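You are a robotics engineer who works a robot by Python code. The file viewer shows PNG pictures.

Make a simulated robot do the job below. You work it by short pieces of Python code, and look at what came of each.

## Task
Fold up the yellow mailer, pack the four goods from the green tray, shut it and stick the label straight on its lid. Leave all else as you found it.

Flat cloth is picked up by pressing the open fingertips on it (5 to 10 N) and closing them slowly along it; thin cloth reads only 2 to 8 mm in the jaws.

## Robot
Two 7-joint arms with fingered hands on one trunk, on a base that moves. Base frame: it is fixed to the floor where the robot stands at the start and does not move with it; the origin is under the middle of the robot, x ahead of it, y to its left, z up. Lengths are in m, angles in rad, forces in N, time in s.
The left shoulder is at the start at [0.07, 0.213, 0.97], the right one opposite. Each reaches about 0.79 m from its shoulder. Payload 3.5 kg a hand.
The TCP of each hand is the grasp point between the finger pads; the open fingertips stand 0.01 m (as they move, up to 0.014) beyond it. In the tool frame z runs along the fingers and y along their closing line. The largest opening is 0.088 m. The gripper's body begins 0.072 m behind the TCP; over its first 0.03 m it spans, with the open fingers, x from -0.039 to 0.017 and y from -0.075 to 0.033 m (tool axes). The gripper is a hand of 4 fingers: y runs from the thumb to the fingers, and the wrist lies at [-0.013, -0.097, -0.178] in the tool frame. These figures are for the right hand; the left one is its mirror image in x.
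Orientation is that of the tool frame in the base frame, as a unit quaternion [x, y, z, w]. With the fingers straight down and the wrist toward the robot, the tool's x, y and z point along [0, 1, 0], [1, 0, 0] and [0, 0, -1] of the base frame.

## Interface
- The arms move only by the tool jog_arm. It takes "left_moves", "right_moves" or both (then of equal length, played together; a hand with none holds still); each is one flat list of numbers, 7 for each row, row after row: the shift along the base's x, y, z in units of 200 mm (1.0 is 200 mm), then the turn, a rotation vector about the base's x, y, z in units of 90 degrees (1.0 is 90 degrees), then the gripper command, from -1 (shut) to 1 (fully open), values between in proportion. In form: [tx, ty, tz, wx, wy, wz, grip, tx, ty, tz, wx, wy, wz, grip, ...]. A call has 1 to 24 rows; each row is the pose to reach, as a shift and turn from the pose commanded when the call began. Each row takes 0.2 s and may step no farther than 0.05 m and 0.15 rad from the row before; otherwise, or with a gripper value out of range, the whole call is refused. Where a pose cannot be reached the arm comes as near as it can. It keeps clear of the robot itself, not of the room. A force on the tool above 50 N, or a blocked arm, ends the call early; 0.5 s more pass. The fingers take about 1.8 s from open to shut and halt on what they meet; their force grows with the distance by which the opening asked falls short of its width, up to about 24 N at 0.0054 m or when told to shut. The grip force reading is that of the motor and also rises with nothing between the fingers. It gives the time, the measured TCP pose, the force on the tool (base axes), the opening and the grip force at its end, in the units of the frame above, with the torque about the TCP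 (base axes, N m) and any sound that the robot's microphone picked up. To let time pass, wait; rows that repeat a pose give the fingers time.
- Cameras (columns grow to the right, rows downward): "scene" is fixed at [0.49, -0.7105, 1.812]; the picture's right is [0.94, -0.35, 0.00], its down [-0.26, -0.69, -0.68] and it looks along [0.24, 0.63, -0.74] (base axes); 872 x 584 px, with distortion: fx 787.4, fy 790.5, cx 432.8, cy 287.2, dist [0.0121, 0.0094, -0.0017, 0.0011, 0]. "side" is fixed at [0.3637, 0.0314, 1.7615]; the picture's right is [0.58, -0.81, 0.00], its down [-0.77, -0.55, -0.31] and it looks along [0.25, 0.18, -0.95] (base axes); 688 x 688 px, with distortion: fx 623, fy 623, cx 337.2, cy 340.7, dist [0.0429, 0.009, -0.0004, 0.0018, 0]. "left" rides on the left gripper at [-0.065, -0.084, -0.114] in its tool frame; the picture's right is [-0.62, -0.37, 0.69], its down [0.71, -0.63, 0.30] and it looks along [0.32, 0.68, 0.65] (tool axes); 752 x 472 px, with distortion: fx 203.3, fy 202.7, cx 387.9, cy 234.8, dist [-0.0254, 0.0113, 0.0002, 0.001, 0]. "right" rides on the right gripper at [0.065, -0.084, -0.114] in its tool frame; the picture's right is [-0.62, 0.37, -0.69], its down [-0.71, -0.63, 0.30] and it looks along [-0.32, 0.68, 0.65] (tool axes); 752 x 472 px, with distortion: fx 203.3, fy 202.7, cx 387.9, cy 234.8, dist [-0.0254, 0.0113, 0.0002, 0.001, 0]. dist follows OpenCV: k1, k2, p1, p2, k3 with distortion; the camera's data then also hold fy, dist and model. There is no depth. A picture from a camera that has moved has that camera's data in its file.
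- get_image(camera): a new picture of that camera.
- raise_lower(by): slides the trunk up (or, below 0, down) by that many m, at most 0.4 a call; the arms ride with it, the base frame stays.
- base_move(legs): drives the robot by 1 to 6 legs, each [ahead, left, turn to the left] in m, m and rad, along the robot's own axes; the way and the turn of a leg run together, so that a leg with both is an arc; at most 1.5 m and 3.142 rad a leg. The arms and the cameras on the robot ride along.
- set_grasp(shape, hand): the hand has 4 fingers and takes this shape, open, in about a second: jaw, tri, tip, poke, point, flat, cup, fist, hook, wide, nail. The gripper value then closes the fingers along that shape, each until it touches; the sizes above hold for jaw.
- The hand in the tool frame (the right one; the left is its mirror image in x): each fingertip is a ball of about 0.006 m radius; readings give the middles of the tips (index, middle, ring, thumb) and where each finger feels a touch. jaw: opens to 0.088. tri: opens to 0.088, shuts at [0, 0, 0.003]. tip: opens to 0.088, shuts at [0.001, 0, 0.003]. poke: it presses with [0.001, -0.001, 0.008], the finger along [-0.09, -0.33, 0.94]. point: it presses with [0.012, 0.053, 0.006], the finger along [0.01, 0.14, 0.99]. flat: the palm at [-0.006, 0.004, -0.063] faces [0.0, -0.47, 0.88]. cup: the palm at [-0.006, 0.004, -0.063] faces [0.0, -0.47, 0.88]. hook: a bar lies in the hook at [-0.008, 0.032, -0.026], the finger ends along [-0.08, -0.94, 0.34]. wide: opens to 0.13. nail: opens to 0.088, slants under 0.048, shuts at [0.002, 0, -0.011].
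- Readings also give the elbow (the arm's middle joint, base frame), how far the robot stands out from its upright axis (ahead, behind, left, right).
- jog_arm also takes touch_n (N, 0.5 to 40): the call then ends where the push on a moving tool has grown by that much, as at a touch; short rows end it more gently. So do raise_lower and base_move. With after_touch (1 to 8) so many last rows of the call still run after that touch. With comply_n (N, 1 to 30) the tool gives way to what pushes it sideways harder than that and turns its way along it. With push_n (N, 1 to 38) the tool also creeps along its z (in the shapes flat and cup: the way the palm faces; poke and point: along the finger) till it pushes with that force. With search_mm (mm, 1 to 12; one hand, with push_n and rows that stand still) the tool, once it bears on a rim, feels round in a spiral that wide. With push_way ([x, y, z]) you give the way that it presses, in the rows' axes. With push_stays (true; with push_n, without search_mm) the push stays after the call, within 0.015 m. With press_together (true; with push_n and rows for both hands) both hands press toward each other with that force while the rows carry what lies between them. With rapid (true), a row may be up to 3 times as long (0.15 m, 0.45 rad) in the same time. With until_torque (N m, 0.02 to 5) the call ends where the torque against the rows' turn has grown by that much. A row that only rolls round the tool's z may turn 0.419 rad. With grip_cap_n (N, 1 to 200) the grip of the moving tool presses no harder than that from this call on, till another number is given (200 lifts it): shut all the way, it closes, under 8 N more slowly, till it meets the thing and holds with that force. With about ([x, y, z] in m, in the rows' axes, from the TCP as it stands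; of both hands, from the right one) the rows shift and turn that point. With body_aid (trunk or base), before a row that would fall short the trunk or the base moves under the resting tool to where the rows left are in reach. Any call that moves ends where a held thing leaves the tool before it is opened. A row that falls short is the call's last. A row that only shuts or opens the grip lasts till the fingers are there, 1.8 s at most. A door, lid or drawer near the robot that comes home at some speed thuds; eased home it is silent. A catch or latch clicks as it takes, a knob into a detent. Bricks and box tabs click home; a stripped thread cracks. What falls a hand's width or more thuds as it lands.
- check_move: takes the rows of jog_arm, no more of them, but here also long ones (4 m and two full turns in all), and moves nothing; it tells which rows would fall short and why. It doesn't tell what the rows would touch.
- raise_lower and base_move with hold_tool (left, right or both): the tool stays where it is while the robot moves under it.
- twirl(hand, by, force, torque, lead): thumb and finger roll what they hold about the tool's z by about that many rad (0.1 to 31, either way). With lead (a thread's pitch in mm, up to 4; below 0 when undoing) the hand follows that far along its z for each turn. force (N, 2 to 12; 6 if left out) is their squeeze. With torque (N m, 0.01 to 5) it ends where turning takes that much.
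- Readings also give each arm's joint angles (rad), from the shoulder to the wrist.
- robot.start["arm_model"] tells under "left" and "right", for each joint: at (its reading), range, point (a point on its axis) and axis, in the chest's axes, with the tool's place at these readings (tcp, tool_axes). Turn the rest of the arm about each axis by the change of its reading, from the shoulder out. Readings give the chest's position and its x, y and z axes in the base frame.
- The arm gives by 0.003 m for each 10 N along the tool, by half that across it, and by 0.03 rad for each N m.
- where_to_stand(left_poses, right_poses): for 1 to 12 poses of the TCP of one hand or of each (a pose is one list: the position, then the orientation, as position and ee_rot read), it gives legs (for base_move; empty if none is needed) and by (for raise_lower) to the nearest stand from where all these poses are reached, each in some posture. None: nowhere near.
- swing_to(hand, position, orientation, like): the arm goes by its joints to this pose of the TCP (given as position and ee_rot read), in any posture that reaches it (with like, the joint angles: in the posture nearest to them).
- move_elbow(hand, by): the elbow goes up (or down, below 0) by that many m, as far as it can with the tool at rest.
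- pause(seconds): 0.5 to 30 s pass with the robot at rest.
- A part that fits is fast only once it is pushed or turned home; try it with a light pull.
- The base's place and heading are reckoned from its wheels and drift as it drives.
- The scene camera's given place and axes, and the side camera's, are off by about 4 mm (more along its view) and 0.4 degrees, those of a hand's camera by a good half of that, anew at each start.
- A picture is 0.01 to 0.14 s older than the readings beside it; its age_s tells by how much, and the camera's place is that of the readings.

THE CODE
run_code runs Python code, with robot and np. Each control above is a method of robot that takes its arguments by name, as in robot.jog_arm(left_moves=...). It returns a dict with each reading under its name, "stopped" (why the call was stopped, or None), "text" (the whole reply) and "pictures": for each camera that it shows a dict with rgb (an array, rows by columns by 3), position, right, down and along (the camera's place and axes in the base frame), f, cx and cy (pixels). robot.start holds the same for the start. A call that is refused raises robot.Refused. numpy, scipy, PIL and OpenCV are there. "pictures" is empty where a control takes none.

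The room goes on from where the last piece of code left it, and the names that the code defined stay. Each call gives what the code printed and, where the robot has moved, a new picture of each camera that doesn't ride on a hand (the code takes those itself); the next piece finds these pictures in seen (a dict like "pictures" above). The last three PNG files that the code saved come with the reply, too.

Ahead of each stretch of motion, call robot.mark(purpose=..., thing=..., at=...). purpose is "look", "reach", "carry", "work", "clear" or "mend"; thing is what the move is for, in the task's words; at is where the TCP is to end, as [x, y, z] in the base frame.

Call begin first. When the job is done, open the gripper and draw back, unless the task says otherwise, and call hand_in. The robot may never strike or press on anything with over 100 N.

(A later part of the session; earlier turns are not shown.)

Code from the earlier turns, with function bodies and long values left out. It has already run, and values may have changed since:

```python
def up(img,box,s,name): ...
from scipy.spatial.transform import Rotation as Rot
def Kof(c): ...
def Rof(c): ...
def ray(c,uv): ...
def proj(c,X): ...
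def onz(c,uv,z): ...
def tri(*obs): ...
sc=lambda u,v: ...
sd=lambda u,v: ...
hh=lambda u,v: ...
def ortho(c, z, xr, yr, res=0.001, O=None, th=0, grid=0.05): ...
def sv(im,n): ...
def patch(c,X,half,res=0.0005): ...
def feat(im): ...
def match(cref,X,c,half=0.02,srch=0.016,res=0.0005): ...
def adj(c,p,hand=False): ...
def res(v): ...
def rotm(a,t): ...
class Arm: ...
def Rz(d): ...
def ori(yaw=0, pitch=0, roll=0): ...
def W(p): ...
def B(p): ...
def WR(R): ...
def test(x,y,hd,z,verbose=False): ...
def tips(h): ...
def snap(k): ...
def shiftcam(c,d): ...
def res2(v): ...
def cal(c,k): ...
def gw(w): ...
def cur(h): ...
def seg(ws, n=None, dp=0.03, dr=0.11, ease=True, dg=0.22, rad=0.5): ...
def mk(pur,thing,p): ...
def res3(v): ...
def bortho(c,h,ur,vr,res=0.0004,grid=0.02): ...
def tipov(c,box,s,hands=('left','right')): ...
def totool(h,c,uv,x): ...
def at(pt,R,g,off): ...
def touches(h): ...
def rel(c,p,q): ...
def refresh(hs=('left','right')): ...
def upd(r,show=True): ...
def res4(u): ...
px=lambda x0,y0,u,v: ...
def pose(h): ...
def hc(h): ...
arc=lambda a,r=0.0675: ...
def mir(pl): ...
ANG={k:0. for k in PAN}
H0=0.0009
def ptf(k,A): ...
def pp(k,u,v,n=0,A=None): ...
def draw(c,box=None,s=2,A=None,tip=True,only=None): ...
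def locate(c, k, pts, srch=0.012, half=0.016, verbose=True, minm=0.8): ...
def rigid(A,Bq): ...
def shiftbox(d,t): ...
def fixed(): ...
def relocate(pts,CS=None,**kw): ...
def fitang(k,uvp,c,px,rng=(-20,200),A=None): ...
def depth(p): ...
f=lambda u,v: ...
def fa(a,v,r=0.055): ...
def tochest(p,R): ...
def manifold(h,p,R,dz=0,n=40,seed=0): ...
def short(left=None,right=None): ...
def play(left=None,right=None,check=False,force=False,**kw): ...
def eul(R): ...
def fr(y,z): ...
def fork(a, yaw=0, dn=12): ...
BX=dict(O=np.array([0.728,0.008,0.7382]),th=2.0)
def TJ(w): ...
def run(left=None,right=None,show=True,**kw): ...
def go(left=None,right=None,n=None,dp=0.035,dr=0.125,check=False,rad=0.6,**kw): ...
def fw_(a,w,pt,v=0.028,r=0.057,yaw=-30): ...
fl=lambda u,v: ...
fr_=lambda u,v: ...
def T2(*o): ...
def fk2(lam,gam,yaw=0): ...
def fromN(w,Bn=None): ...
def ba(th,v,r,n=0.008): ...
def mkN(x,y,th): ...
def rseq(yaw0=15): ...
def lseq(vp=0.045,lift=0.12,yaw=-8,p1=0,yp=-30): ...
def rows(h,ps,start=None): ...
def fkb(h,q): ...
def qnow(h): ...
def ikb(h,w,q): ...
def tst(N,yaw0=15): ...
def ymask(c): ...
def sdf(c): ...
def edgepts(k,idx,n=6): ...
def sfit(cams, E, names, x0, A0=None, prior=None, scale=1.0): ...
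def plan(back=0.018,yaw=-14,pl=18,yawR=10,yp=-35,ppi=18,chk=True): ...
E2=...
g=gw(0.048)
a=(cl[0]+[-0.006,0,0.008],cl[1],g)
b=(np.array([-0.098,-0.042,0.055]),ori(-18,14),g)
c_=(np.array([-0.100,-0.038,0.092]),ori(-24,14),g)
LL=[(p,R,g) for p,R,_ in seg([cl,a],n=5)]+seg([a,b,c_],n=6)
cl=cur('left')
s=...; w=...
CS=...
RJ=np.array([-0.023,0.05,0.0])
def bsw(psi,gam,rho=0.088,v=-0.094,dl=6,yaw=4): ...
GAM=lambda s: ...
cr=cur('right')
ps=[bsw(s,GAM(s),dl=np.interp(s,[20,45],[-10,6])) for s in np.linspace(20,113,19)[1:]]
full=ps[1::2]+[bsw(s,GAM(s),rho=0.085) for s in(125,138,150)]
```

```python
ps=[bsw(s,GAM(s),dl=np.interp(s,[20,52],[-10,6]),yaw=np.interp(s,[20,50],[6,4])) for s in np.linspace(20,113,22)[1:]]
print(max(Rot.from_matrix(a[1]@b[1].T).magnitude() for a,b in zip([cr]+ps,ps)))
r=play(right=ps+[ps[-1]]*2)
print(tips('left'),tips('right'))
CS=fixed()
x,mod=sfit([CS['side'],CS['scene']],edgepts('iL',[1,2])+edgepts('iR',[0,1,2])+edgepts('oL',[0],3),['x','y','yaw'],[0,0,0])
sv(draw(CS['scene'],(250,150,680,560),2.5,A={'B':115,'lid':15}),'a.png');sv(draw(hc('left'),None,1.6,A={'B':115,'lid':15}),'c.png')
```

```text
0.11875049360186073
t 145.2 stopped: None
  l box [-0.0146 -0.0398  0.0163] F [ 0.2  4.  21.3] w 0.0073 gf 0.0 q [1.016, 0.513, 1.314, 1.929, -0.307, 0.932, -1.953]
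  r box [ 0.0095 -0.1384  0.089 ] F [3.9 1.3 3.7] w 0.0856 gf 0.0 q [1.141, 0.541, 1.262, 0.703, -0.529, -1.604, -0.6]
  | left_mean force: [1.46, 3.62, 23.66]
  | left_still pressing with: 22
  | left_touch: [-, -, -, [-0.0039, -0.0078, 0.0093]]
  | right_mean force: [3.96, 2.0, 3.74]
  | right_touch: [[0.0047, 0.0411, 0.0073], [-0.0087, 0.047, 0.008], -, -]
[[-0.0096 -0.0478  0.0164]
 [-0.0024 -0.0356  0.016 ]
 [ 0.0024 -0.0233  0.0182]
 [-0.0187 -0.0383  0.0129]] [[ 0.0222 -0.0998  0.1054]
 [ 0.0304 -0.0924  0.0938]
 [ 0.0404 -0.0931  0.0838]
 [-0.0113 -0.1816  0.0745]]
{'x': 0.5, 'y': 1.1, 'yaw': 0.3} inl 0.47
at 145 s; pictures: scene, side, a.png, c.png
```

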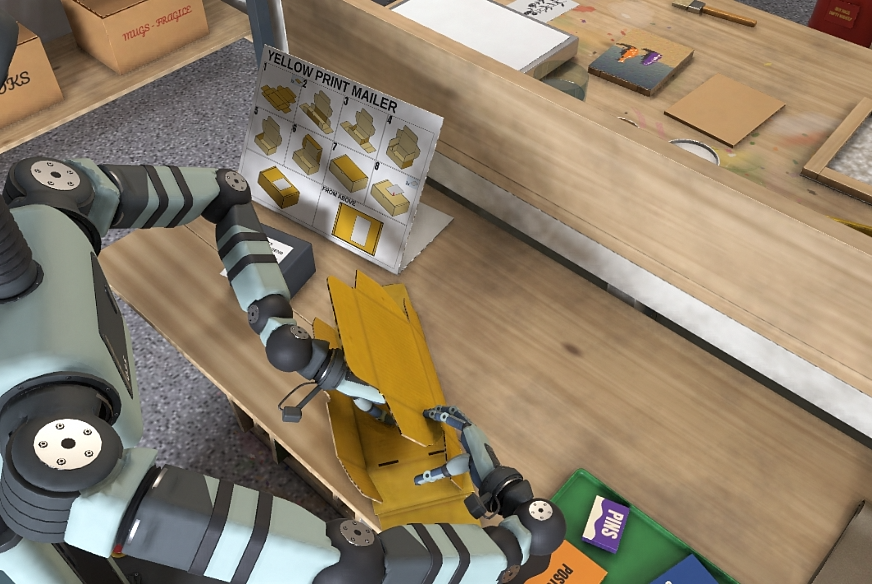

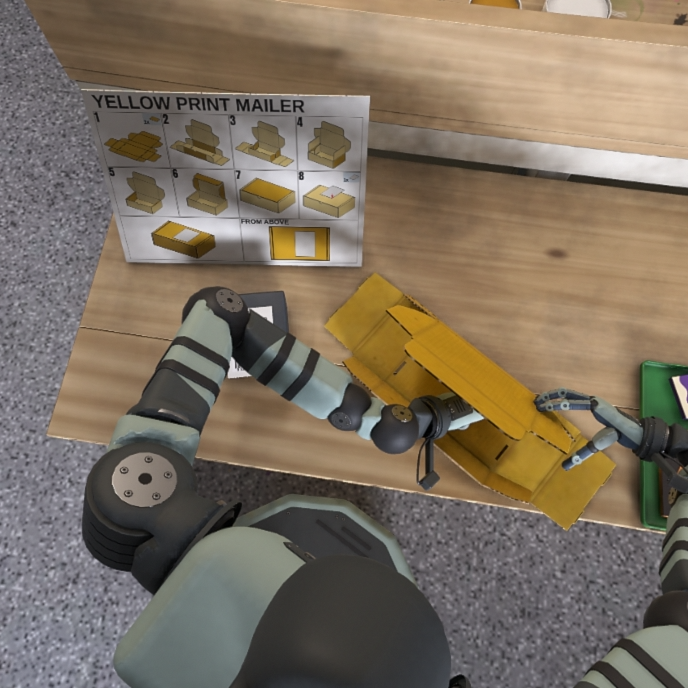

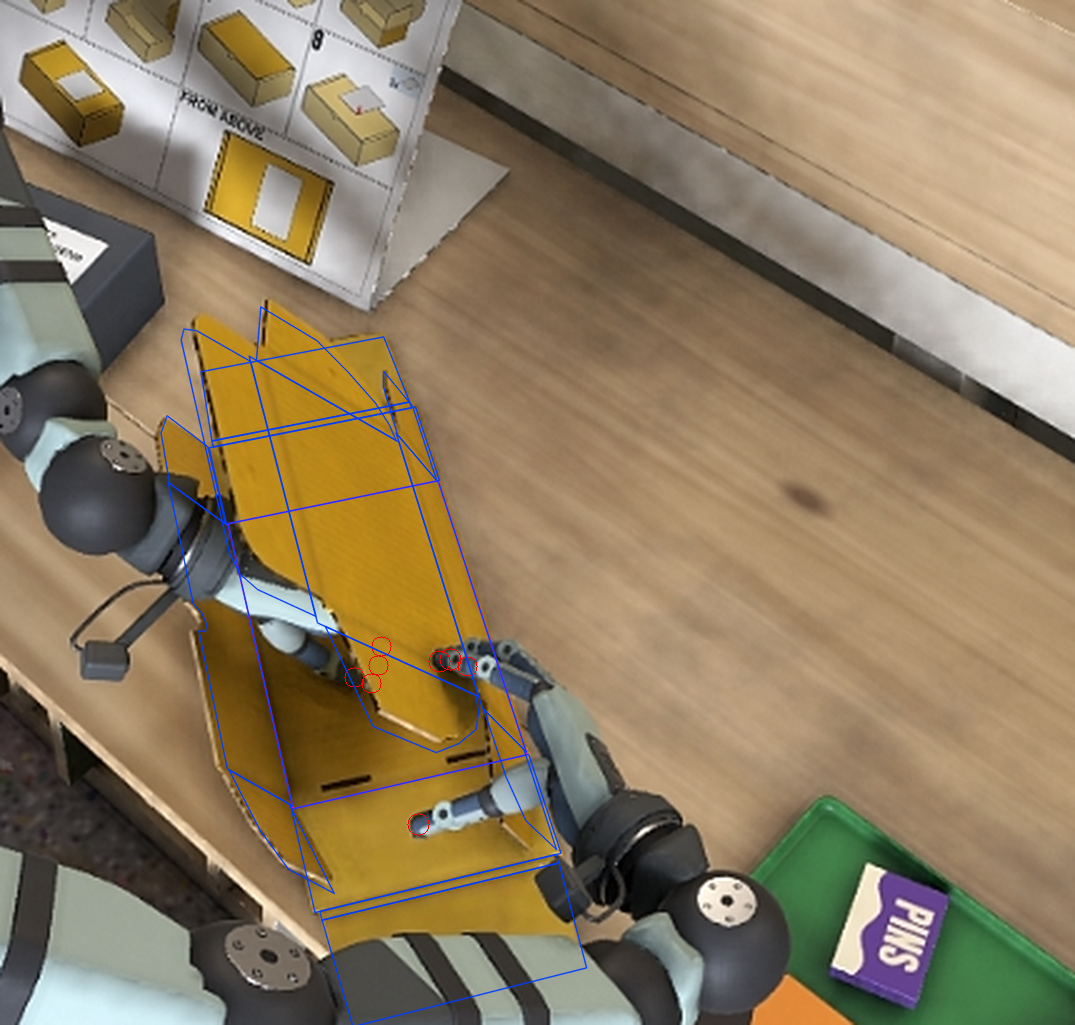

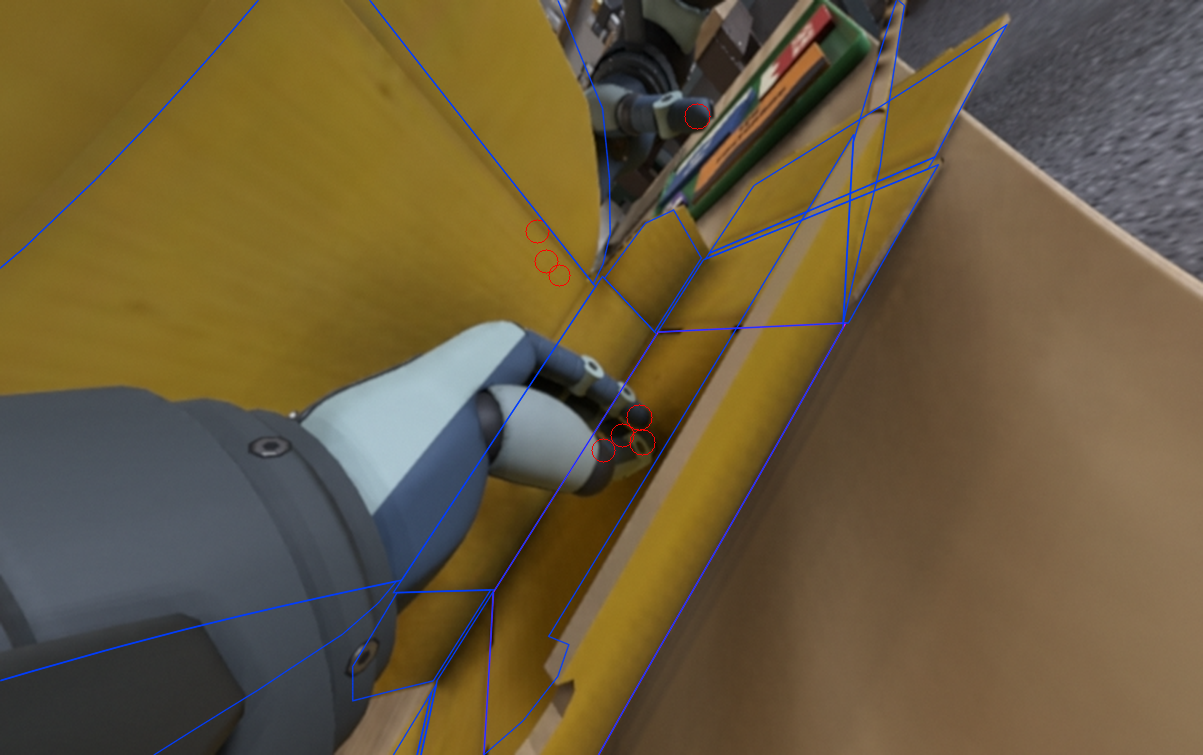

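```python
cl=cur('left'); dz=np.array([0,0,0.006]); g=-0.95
w=[(cl[0]+dz*0,cl[1],g),(np.array([-0.04,-0.03,0.037])+dz,ori(-27,22),g),(np.array([-0.078,0.0,0.069])+dz,ori(-32,22),g),(np.array([-0.122,0.06,0.079])+dz,ori(-38,22),g),(np.array([-0.14,0.17,0.092])+dz,ori(-38,20),g)]
LL=[cl]*2+seg(w,n=11,ease=False)
PS=[116,119,121,122,122.5,123,123.5,124,125,126,128,130,132]
RHO=np.interp(np.arange(13),[0,2,12],[0.086,0.082,0.075])
RR=[bsw(s,GAM(s),rho=q) for s,q in zip(PS,RHO)]
R2=[bsw(s,GAM(s+3),rho=np.interp(s,[132,147],[0.075,0.0725])) for s in (136,140,143,145.5,147)]
print(short(left=LL,right=RR+R2))
mk('work','back wall of the mailer',R2[-1][0])
r=play(left=LL,right=RR+R2+[R2[-1]]*3)
print(tips('right'))
CS=fixed()
x,mod=sfit([CS['side'],CS['scene']],edgepts('iL',[1,2])+edgepts('iR',[0,1,2])+edgepts('oL',[0],3),['x','y','yaw'],[0,0,0])
sv(draw(CS['scene'],(250,150,680,560),2.5,A={'B':152,'lid':12}),'a.png');sv(draw(hc('left'),None,1.6,A={'B':152,'lid':12}),'c.png')
```

```text
None
t 150.2 stopped: None
  l box [-0.1433  0.1706  0.085 ] F [-0.9  0.1 -1.1] w 0.0011 gf 0.2 q [1.276, 1.562, 1.19, 2.47, 0.054, 0.297, -2.011]
  r box [-0.003  -0.1469  0.0468] F [-0.2  0.3  0.2] w 0.0881 gf 0.0 q [1.702, 0.239, 0.019, 1.044, -1.066, -0.953, -0.787]
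  | left_mean force: [0.24, -0.08, 0.2]
  | right_mean force: [0.43, -0.21, -0.22]
[[-0.0121 -0.0971  0.0493]
 [ 0.0004 -0.0966  0.04  ]
 [ 0.0143 -0.0953  0.0377]
 [-0.0008 -0.1969  0.0448]]
{'x': -17.1, 'y': 11.7, 'yaw': -9.2} inl 0.18
at 150 s; pictures: scene, side, a.png, c.png
```

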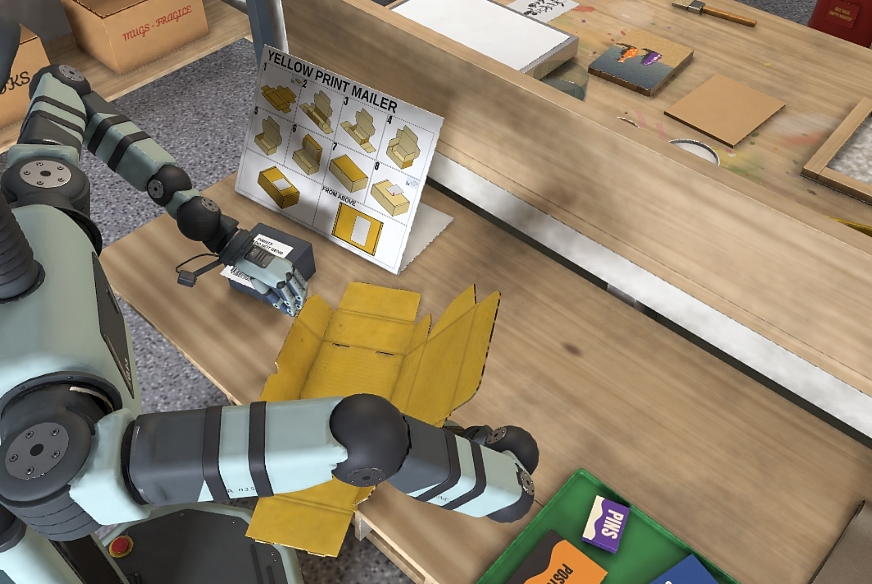

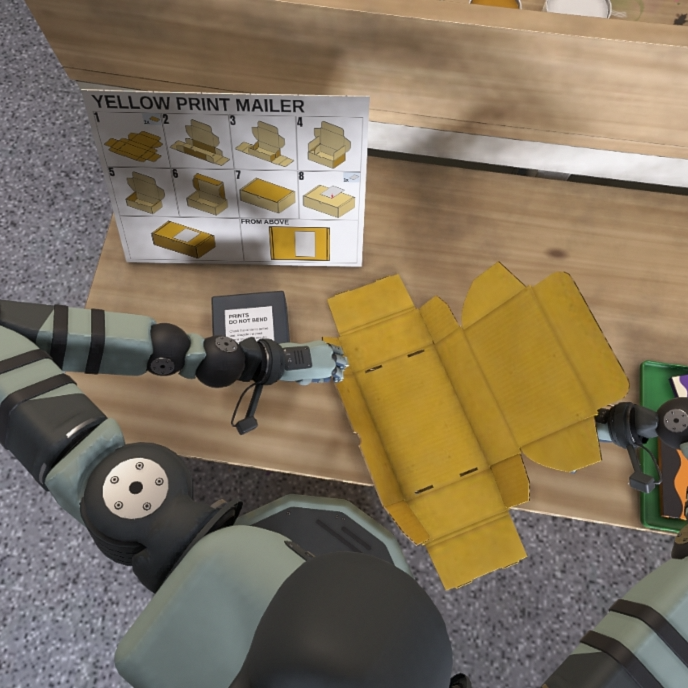

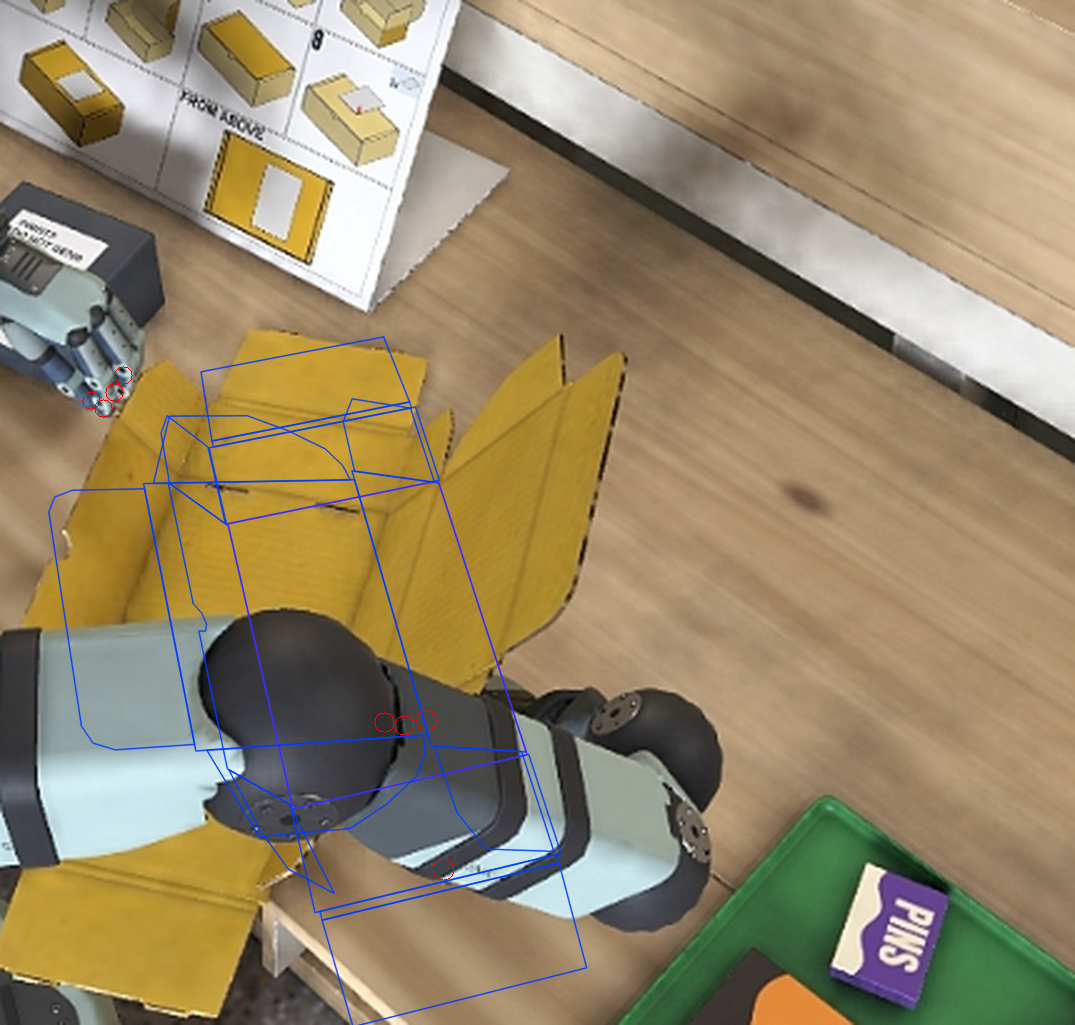

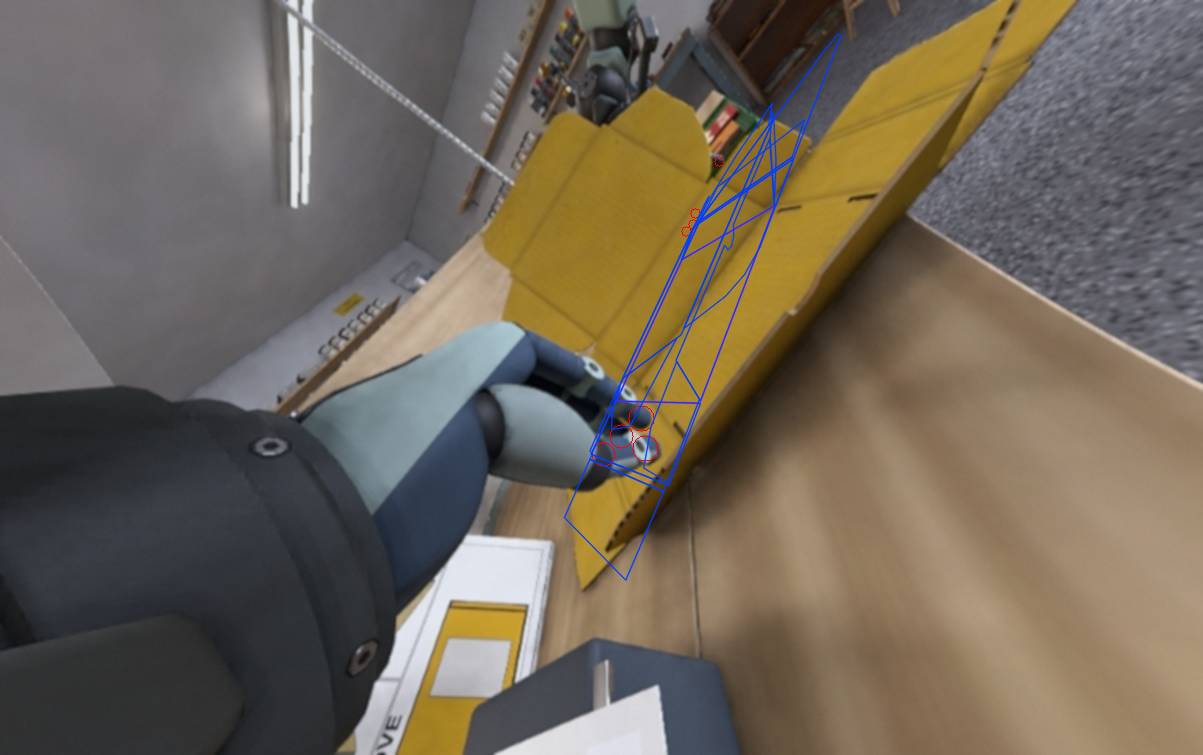

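```python
c=CS['side']; z=BX['O'][2]
sl=[onz(c,np.array(p,float),z) for p in((373,369),(416,353),(424,489),(469,472))]; sl=np.array(sl)
ctr=sl.mean(0); du=(sl[1]-sl[0]+sl[3]-sl[2]); dv=(sl[0]-sl[2]+sl[1]-sl[3]); th=np.degrees(np.arctan2(-dv[0],dv[1])); print(ctr,th,np.degrees(np.arctan2(du[1],du[0])),np.linalg.norm(dv)/2)
BX['O']=np.array([ctr[0],ctr[1],z]); BX['th']=th
E3=edgepts('iL',[0,1,2])+edgepts('iR',[0,1,2])+edgepts('tuck',[0,3,6])+edgepts('dL',[2,3,4,5],4)+edgepts('dR',[2,3,4,5],4)+edgepts('F',[1,6])+edgepts('eFR',[2,3],3)+edgepts('eBR',[1,2,3],3)+edgepts('eBL',[2,3],3)
x,mod=sfit([CS['side'],CS['scene'],hc('left')],E3,['x','y','yaw','B','lid','tuck','F','eFR','eBR','dR'],[0,0,0,55,0,0,57,13,5,0],prior={'lid':(0,6),'tuck':(0,4),'eFR':(13,6),'eBR':(3,8),'dR':(0,4)})
shiftbox(x[:2]/1000,x[2]); ANG.update(dict(zip(['B','lid','tuck','F','eFR','eBR','dR'],x[3:])))
print(tips('left'),tips('right'),cur('left')[0],eul(cur('left')[1]))
for q in[(-.074,-.112),(.074,-.112),(-.074,.112),(0,0)]: print(q,depth([*q,0]))
sv(draw(CS['side'],(300,230,688,610),3),'a.png'); sv(draw(CS['scene'],(220,250,600,580),3),'b.png'); sv(draw(hc('left'),None,1.6),'c.png')
```

```text
[0.6151 0.033  0.7382] -33.05535205112151 -33.616560596501984 0.21435417148966246
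{'x': -0.6, 'y': 0.6, 'yaw': -0.1, 'B': 55.0, 'lid': 0.3, 'tuck': 1.0, 'F': 55.4, 'eFR': 14.9, 'eBR': 9.4, 'dR': -0.5} inl 0.64
box now {'O': array([0.615 , 0.0338, 0.7382]), 'th': np.float64(-33.162205339904936)}
[[-0.1139  0.0926  0.0839]
 [-0.1108  0.1067  0.085 ]
 [-0.1095  0.1207  0.0865]
 [-0.1257  0.1006  0.0796]] [[ 0.1206 -0.0773  0.0493]
 [ 0.1314 -0.0712  0.04  ]
 [ 0.1431 -0.0636  0.0377]
 [ 0.1767 -0.1606  0.0448]] [-0.1197  0.0992  0.085 ] [-10.8  19.2   0.5]
(-0.074, -0.112) -0.013672839354508193
(0.074, -0.112) 0.06037171776865158
(-0.074, 0.112) 0.18027790022424228
(0, 0) 0.12032480899644704
at 150 s; pictures: a.png, b.png, c.png
```

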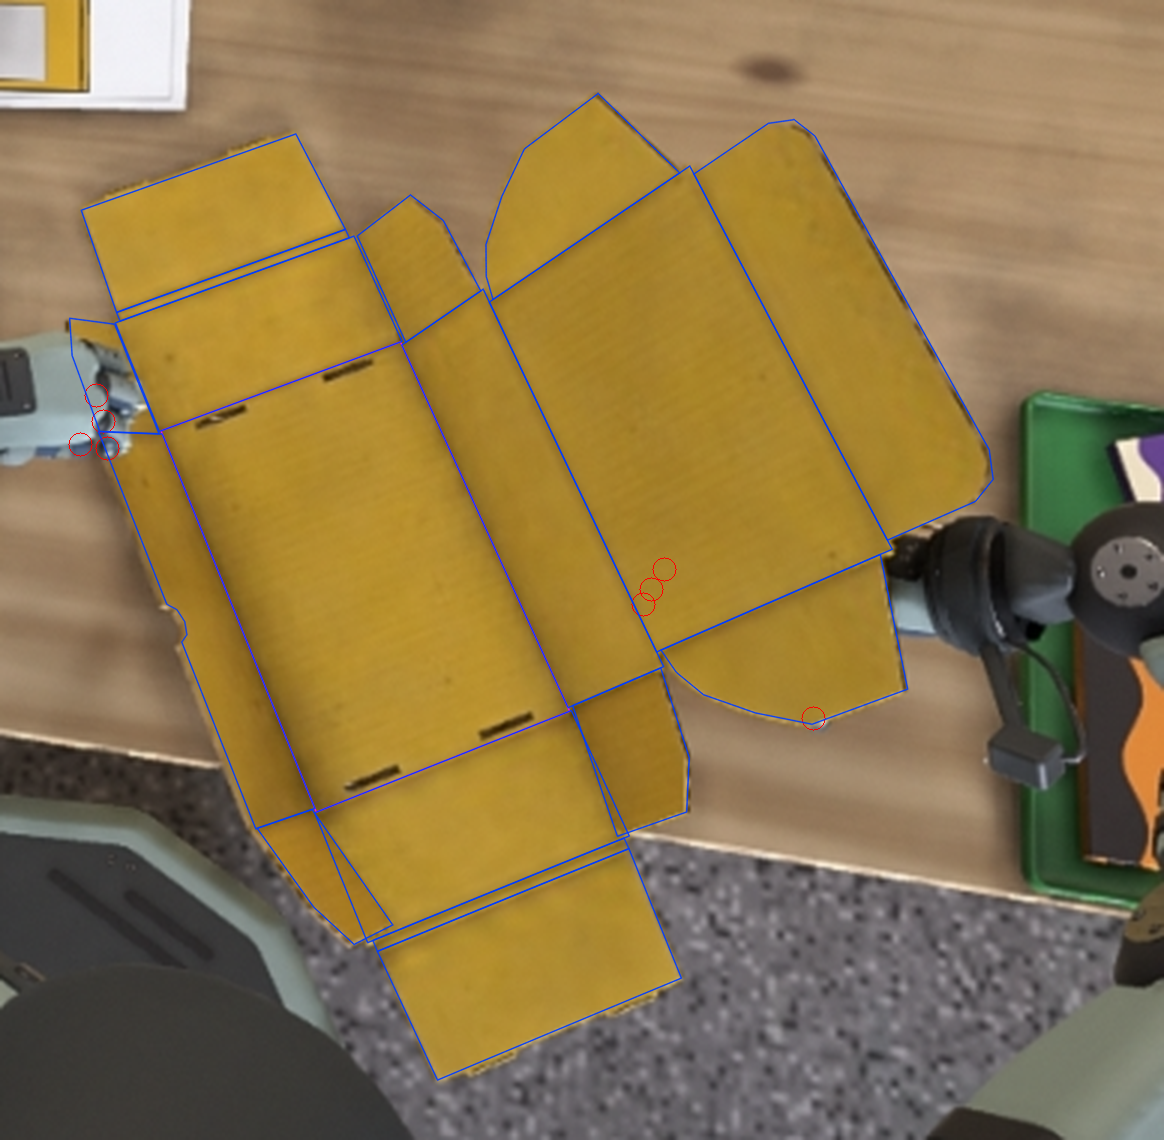

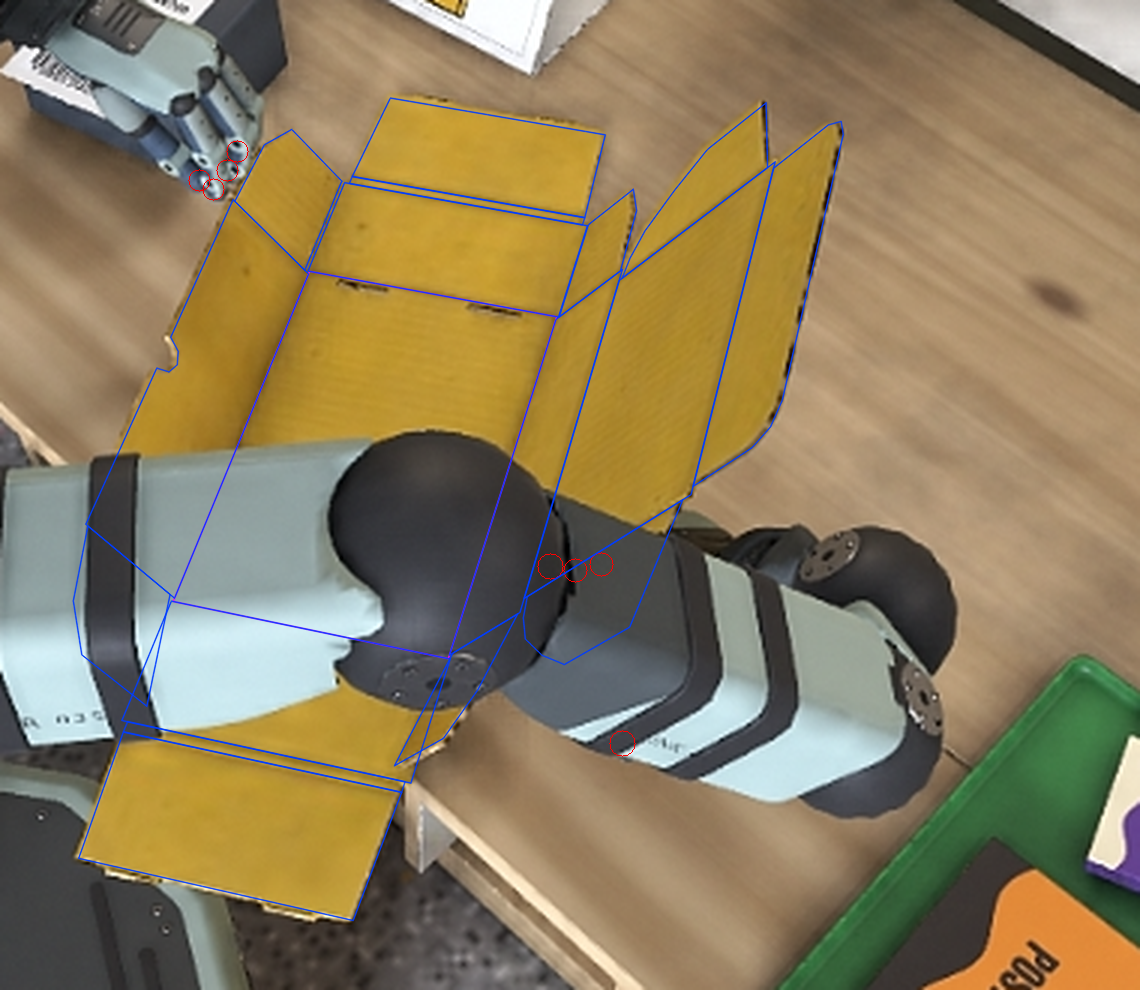

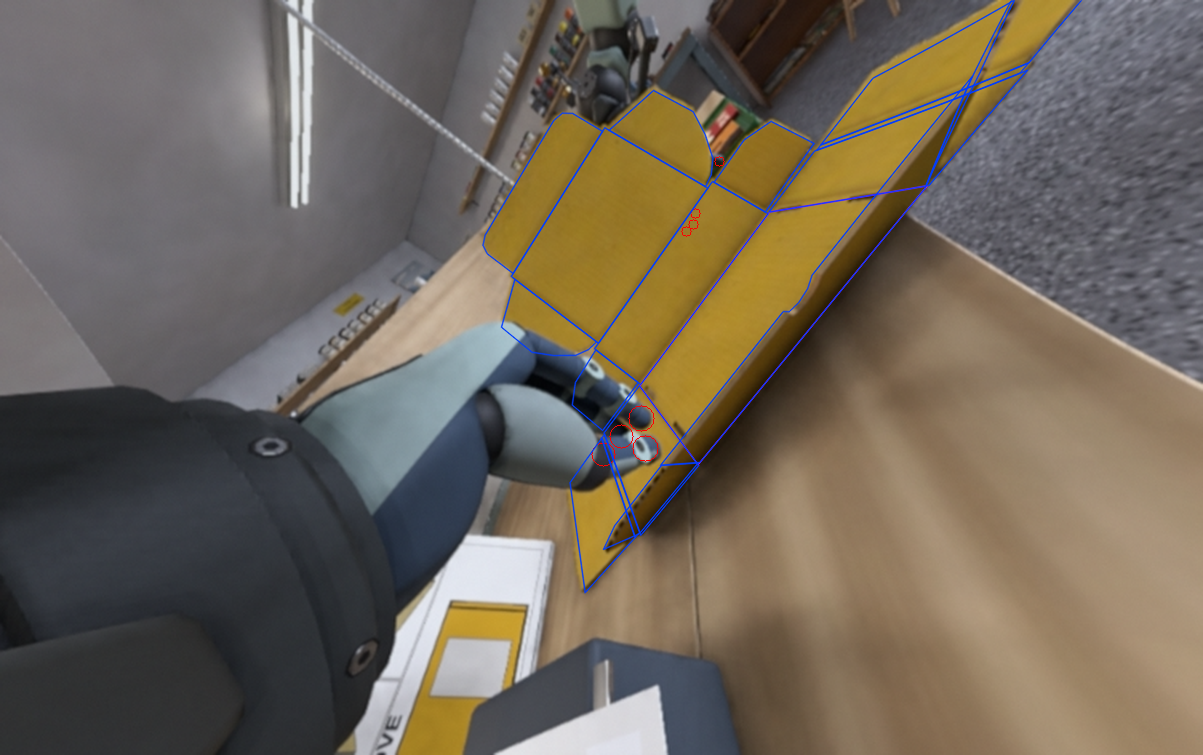

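```python
cl=cur('left'); cr=cur('right'); print(cr[0],cr[1])
g=gw(0.07); Rh=ori(-25,0)
w=[cl,(np.array([-0.075,0.17,0.09]),ori(-18,10),0),(np.array([-0.01,0.218,0.06]),Rh,g),(np.array([0.0,0.221,0.019]),Rh,g)]
LL=seg(w,n=11)
def bs2(psi,rho,v,R,g=-0.95):
    t=np.radians(psi); return (np.array([0.074+rho*np.cos(t),v,H0+rho*np.sin(t)])-R@np.array([0,0,0.003]),R,g)
Ra=fr([-0.35,0.93,0],[-0.55,0.05,-0.83]); Rb_=fr([-0.3,0.95,0],[-0.3,0.0,-0.95])
RW=[bs2(48,0.105,-0.09,Ra,0),bs2(65,0.112,-0.045,Ra),bs2(85,0.11,-0.01,Ra),bs2(110,0.10,0,Ra),bs2(130,0.088,0,Rb_),bs2(150,0.076,0,Rb_)]
print(short(left=w[1:],right=[cr]*3+RW))
mk('reach','left wing of the mailer',w[-1][0])
r=play(left=LL)
r=play(left=[cur('left')]*7,push_n=30,push_way=[0,0,-1],push_stays=True)
print(tips('left'))
```

```text
[ 0.1517 -0.1172  0.0468] [[-0.7554 -0.5153 -0.4048]
 [-0.4703  0.8565 -0.2127]
 [ 0.4563  0.0297 -0.8893]]
None
t 152.9 stopped: None
  l box [-0.0001  0.2216  0.0183] F [-0.1  1.1  0.2] w 0.0711 gf 0.1 q [1.393, 0.939, 1.37, 1.545, 0.63, -0.162, -1.965]
  r box [ 0.1516 -0.1175  0.0468] F [-0.1  0.1 -0.7] w 0.0881 gf 0.0 q [1.693, 0.237, 0.016, 1.042, -1.065, -0.946, -0.794]
t 154.8 stopped: None
  l box [0.0027 0.2208 0.0108] F [-8.3 -1.9 30.9] w 0.0678 gf 0.1 q [1.372, 0.92, 1.358, 1.508, 0.586, -0.169, -1.981]
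  r box [ 0.1508 -0.1198  0.0473] F [-0.2  0.3  0.2] w 0.0881 gf 0.0 q [1.681, 0.241, 0.03, 1.025, -1.061, -0.96, -0.789]
  | left_mean force: [-3.59, 1.66, 20.76]
  | left_still pressing with: 30
  | left_touch: [-, [0.0076, 0.0383, 0.0086], -, [-0.0033, -0.0496, 0.0083]]
  | right_mean force: [0.15, -0.14, -0.01]
[[ 0.038   0.1991  0.0083]
 [ 0.041   0.2127  0.0095]
 [ 0.0491  0.2259  0.012 ]
 [-0.0386  0.2388  0.0083]]
at 155 s; pictures: scene, side
```

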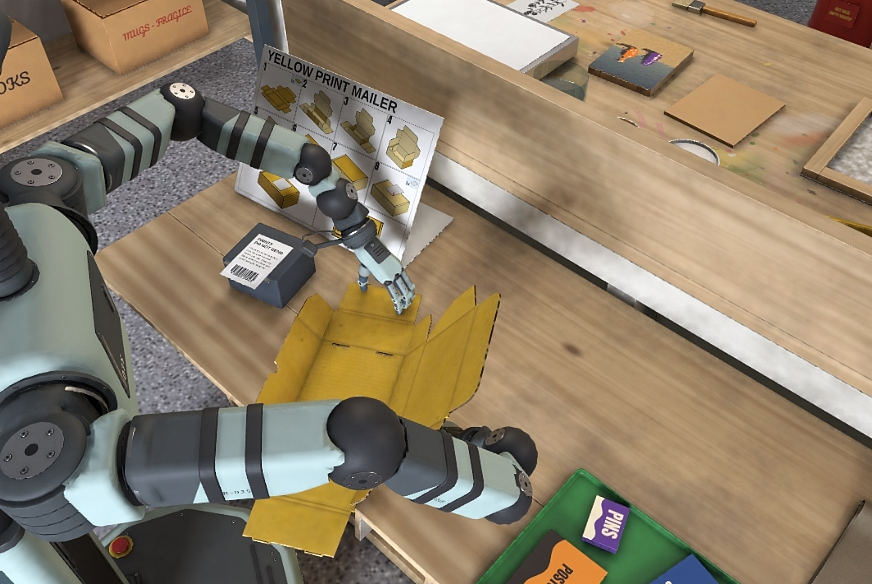

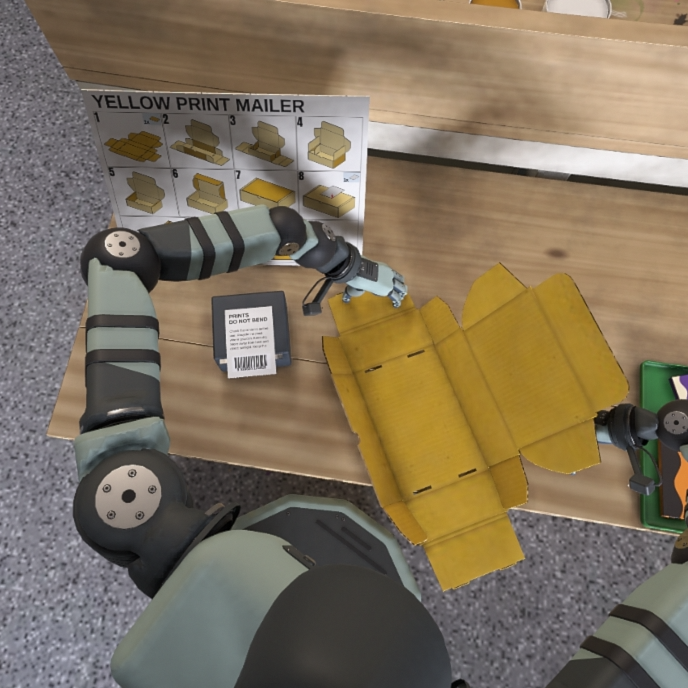

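```python
mk('work','back wall of the mailer',RW[-1][0])
RR=seg([cur('right')]+RW[:4],n=16,dg=0.25,ease=False)
r=play(right=RR+[RR[-1]])
print(tips('right'))
CS=fixed()
sv(draw(CS['side'],(300,230,688,610),3,A={'B':113,'lid':18}),'a.png'); sv(draw(hc('left'),None,1.6,A={'B':113,'lid':18}),'c.png')
```

```text
t 158.8 stopped: None
  l box [0.0045 0.22   0.0106] F [-3.8 -0.2 28.5] w 0.0677 gf 0.4 q [1.372, 0.918, 1.358, 1.506, 0.585, -0.175, -1.979]
  r box [0.0421 0.     0.0969] F [ 0.7 -1.1  1.3] w 0.0029 gf 0.1 q [1.888, 0.077, 0.141, 1.496, -0.925, -0.422, -0.709]
  | left_still pressing with: 30
  | left_touch: [[-0.0094, 0.0417, 0.0091], [0.0062, 0.038, 0.0092], -, [-0.0029, -0.0492, 0.0074]]
  | right_touch: [[0.0084, 0.0076, 0.0106], -, -, -]
[[ 0.0351  0.005   0.0984]
 [ 0.0461  0.0101  0.0908]
 [ 0.0587  0.0149  0.0863]
 [ 0.0424 -0.0062  0.0939]]
at 159 s; pictures: scene, side, a.png, c.png
```

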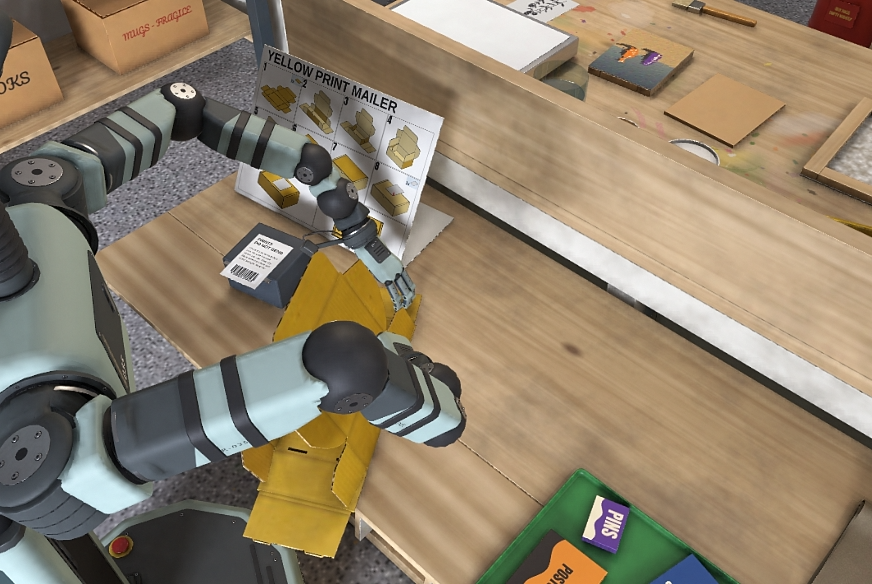

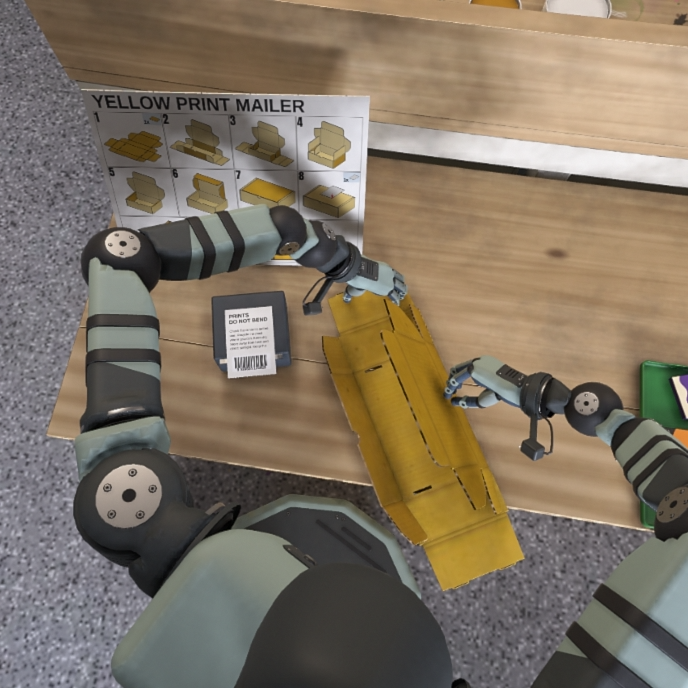

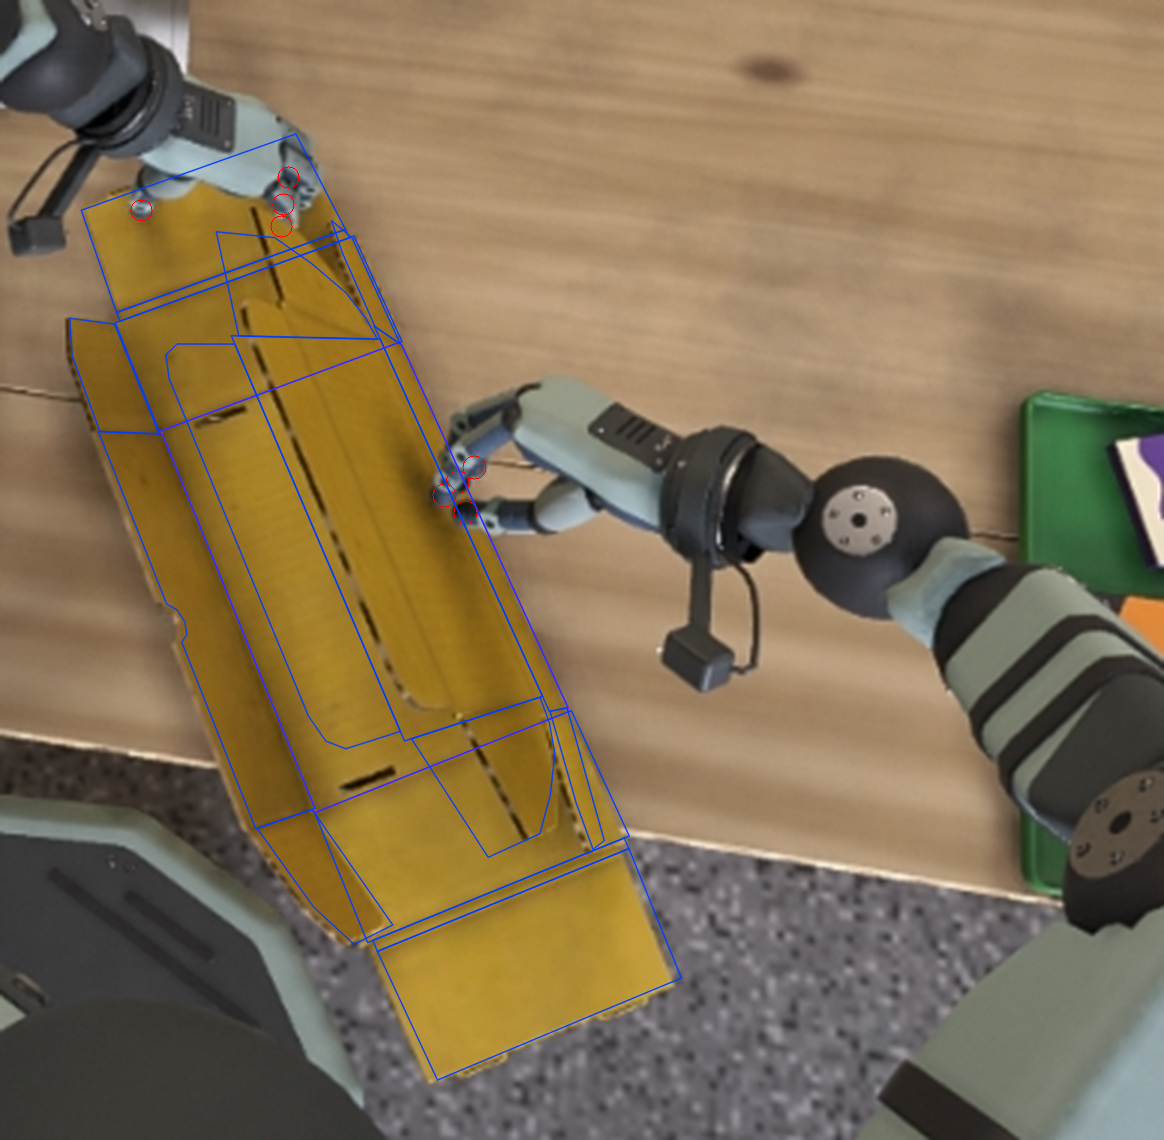

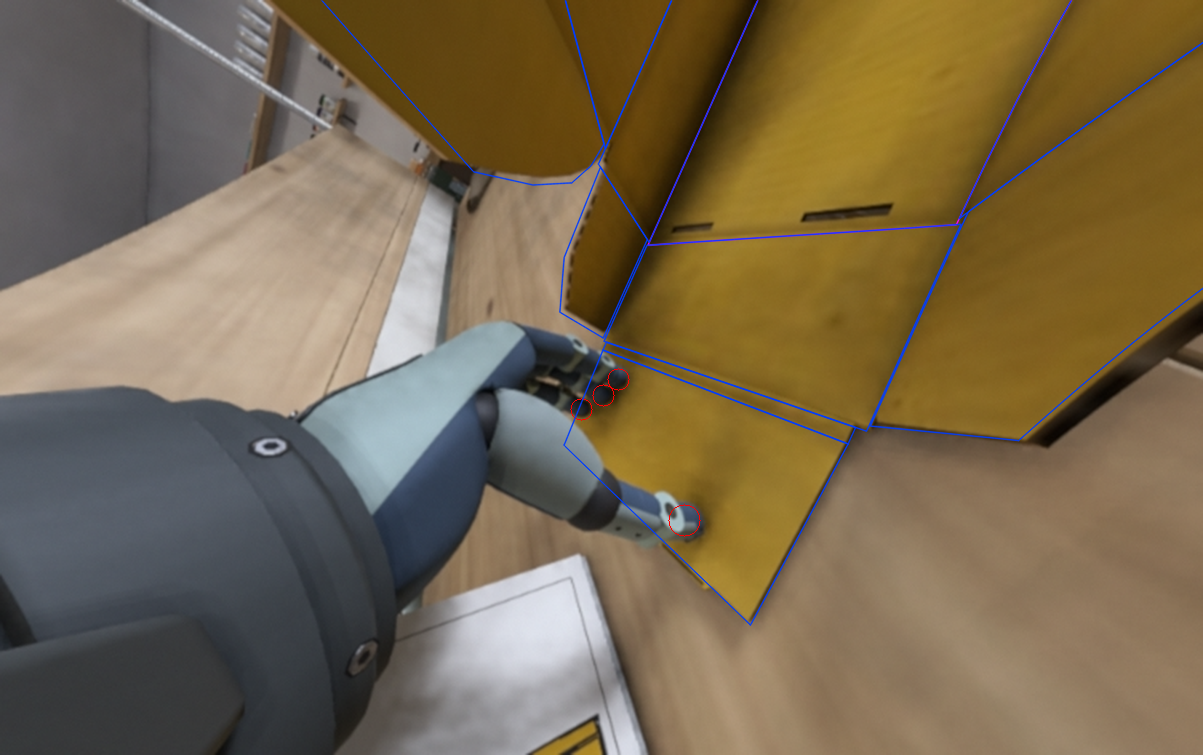

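```python
RW2=[bs2(122,0.093,0,Ra),bs2(136,0.084,0,Rb_),bs2(147,0.076,0,Rb_)]
RR=seg([cur('right')]+RW2,n=9)
r=play(right=RR+[RR[-1]]*4)
print(tips('right'))
CS=fixed()
E4=edgepts('iL',[0],4)+edgepts('iR',[0,1,2])+edgepts('tuck',[0,3,6])+edgepts('dR',[3,4,5],4)+edgepts('eBL',[1,2,3],3)+edgepts('dL',[2,3,4,5],4)
x,mod=sfit([CS['side'],CS['scene']],E4,['x','y','yaw','B','lid'],[0,0,0,154,8],prior={'lid':(8,6)})
sv(draw(CS['side'],(280,230,668,610),3,A={'B':154,'lid':8}),'a.png'); sv(draw(hc('left'),None,1.6,A={'B':154,'lid':8}),'c.png')
```

```text
t 161.6 stopped: None
  l box [0.0041 0.2203 0.011 ] F [-2.2  0.2 28.5] w 0.0678 gf 0.1 q [1.372, 0.916, 1.358, 1.501, 0.583, -0.175, -1.981]
  r box [ 0.0103 -0.0008  0.0527] F [ 1.9 -4.6 16.5] w 0.0042 gf 9.0 q [1.977, -0.138, 0.094, 1.707, -0.75, -0.108, -0.874]
  | left_mean force: [-1.56, 2.25, 28.24]
  | left_still pressing with: 30
  | left_touch: [[-0.0084, 0.0423, 0.0102], [0.0074, 0.0397, 0.0085], -, [-0.0025, -0.0484, 0.0079]]
  | right_mean force: [0.37, -5.06, 19.88]
  | right_touch: [-, [-0.0077, 0.0001, 0.0063], -, [0.0047, -0.0021, 0.0044]]
[[ 0.0047  0.0027  0.0527]
 [ 0.0172  0.0046  0.0493]
 [ 0.0292  0.0138  0.0461]
 [ 0.0085 -0.0038  0.053 ]]
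{'x': -1.2, 'y': 1.7, 'yaw': -1.3, 'B': 189.4, 'lid': 17.1} inl 0.28
at 164 s; pictures: scene, side, a.png, c.png
```

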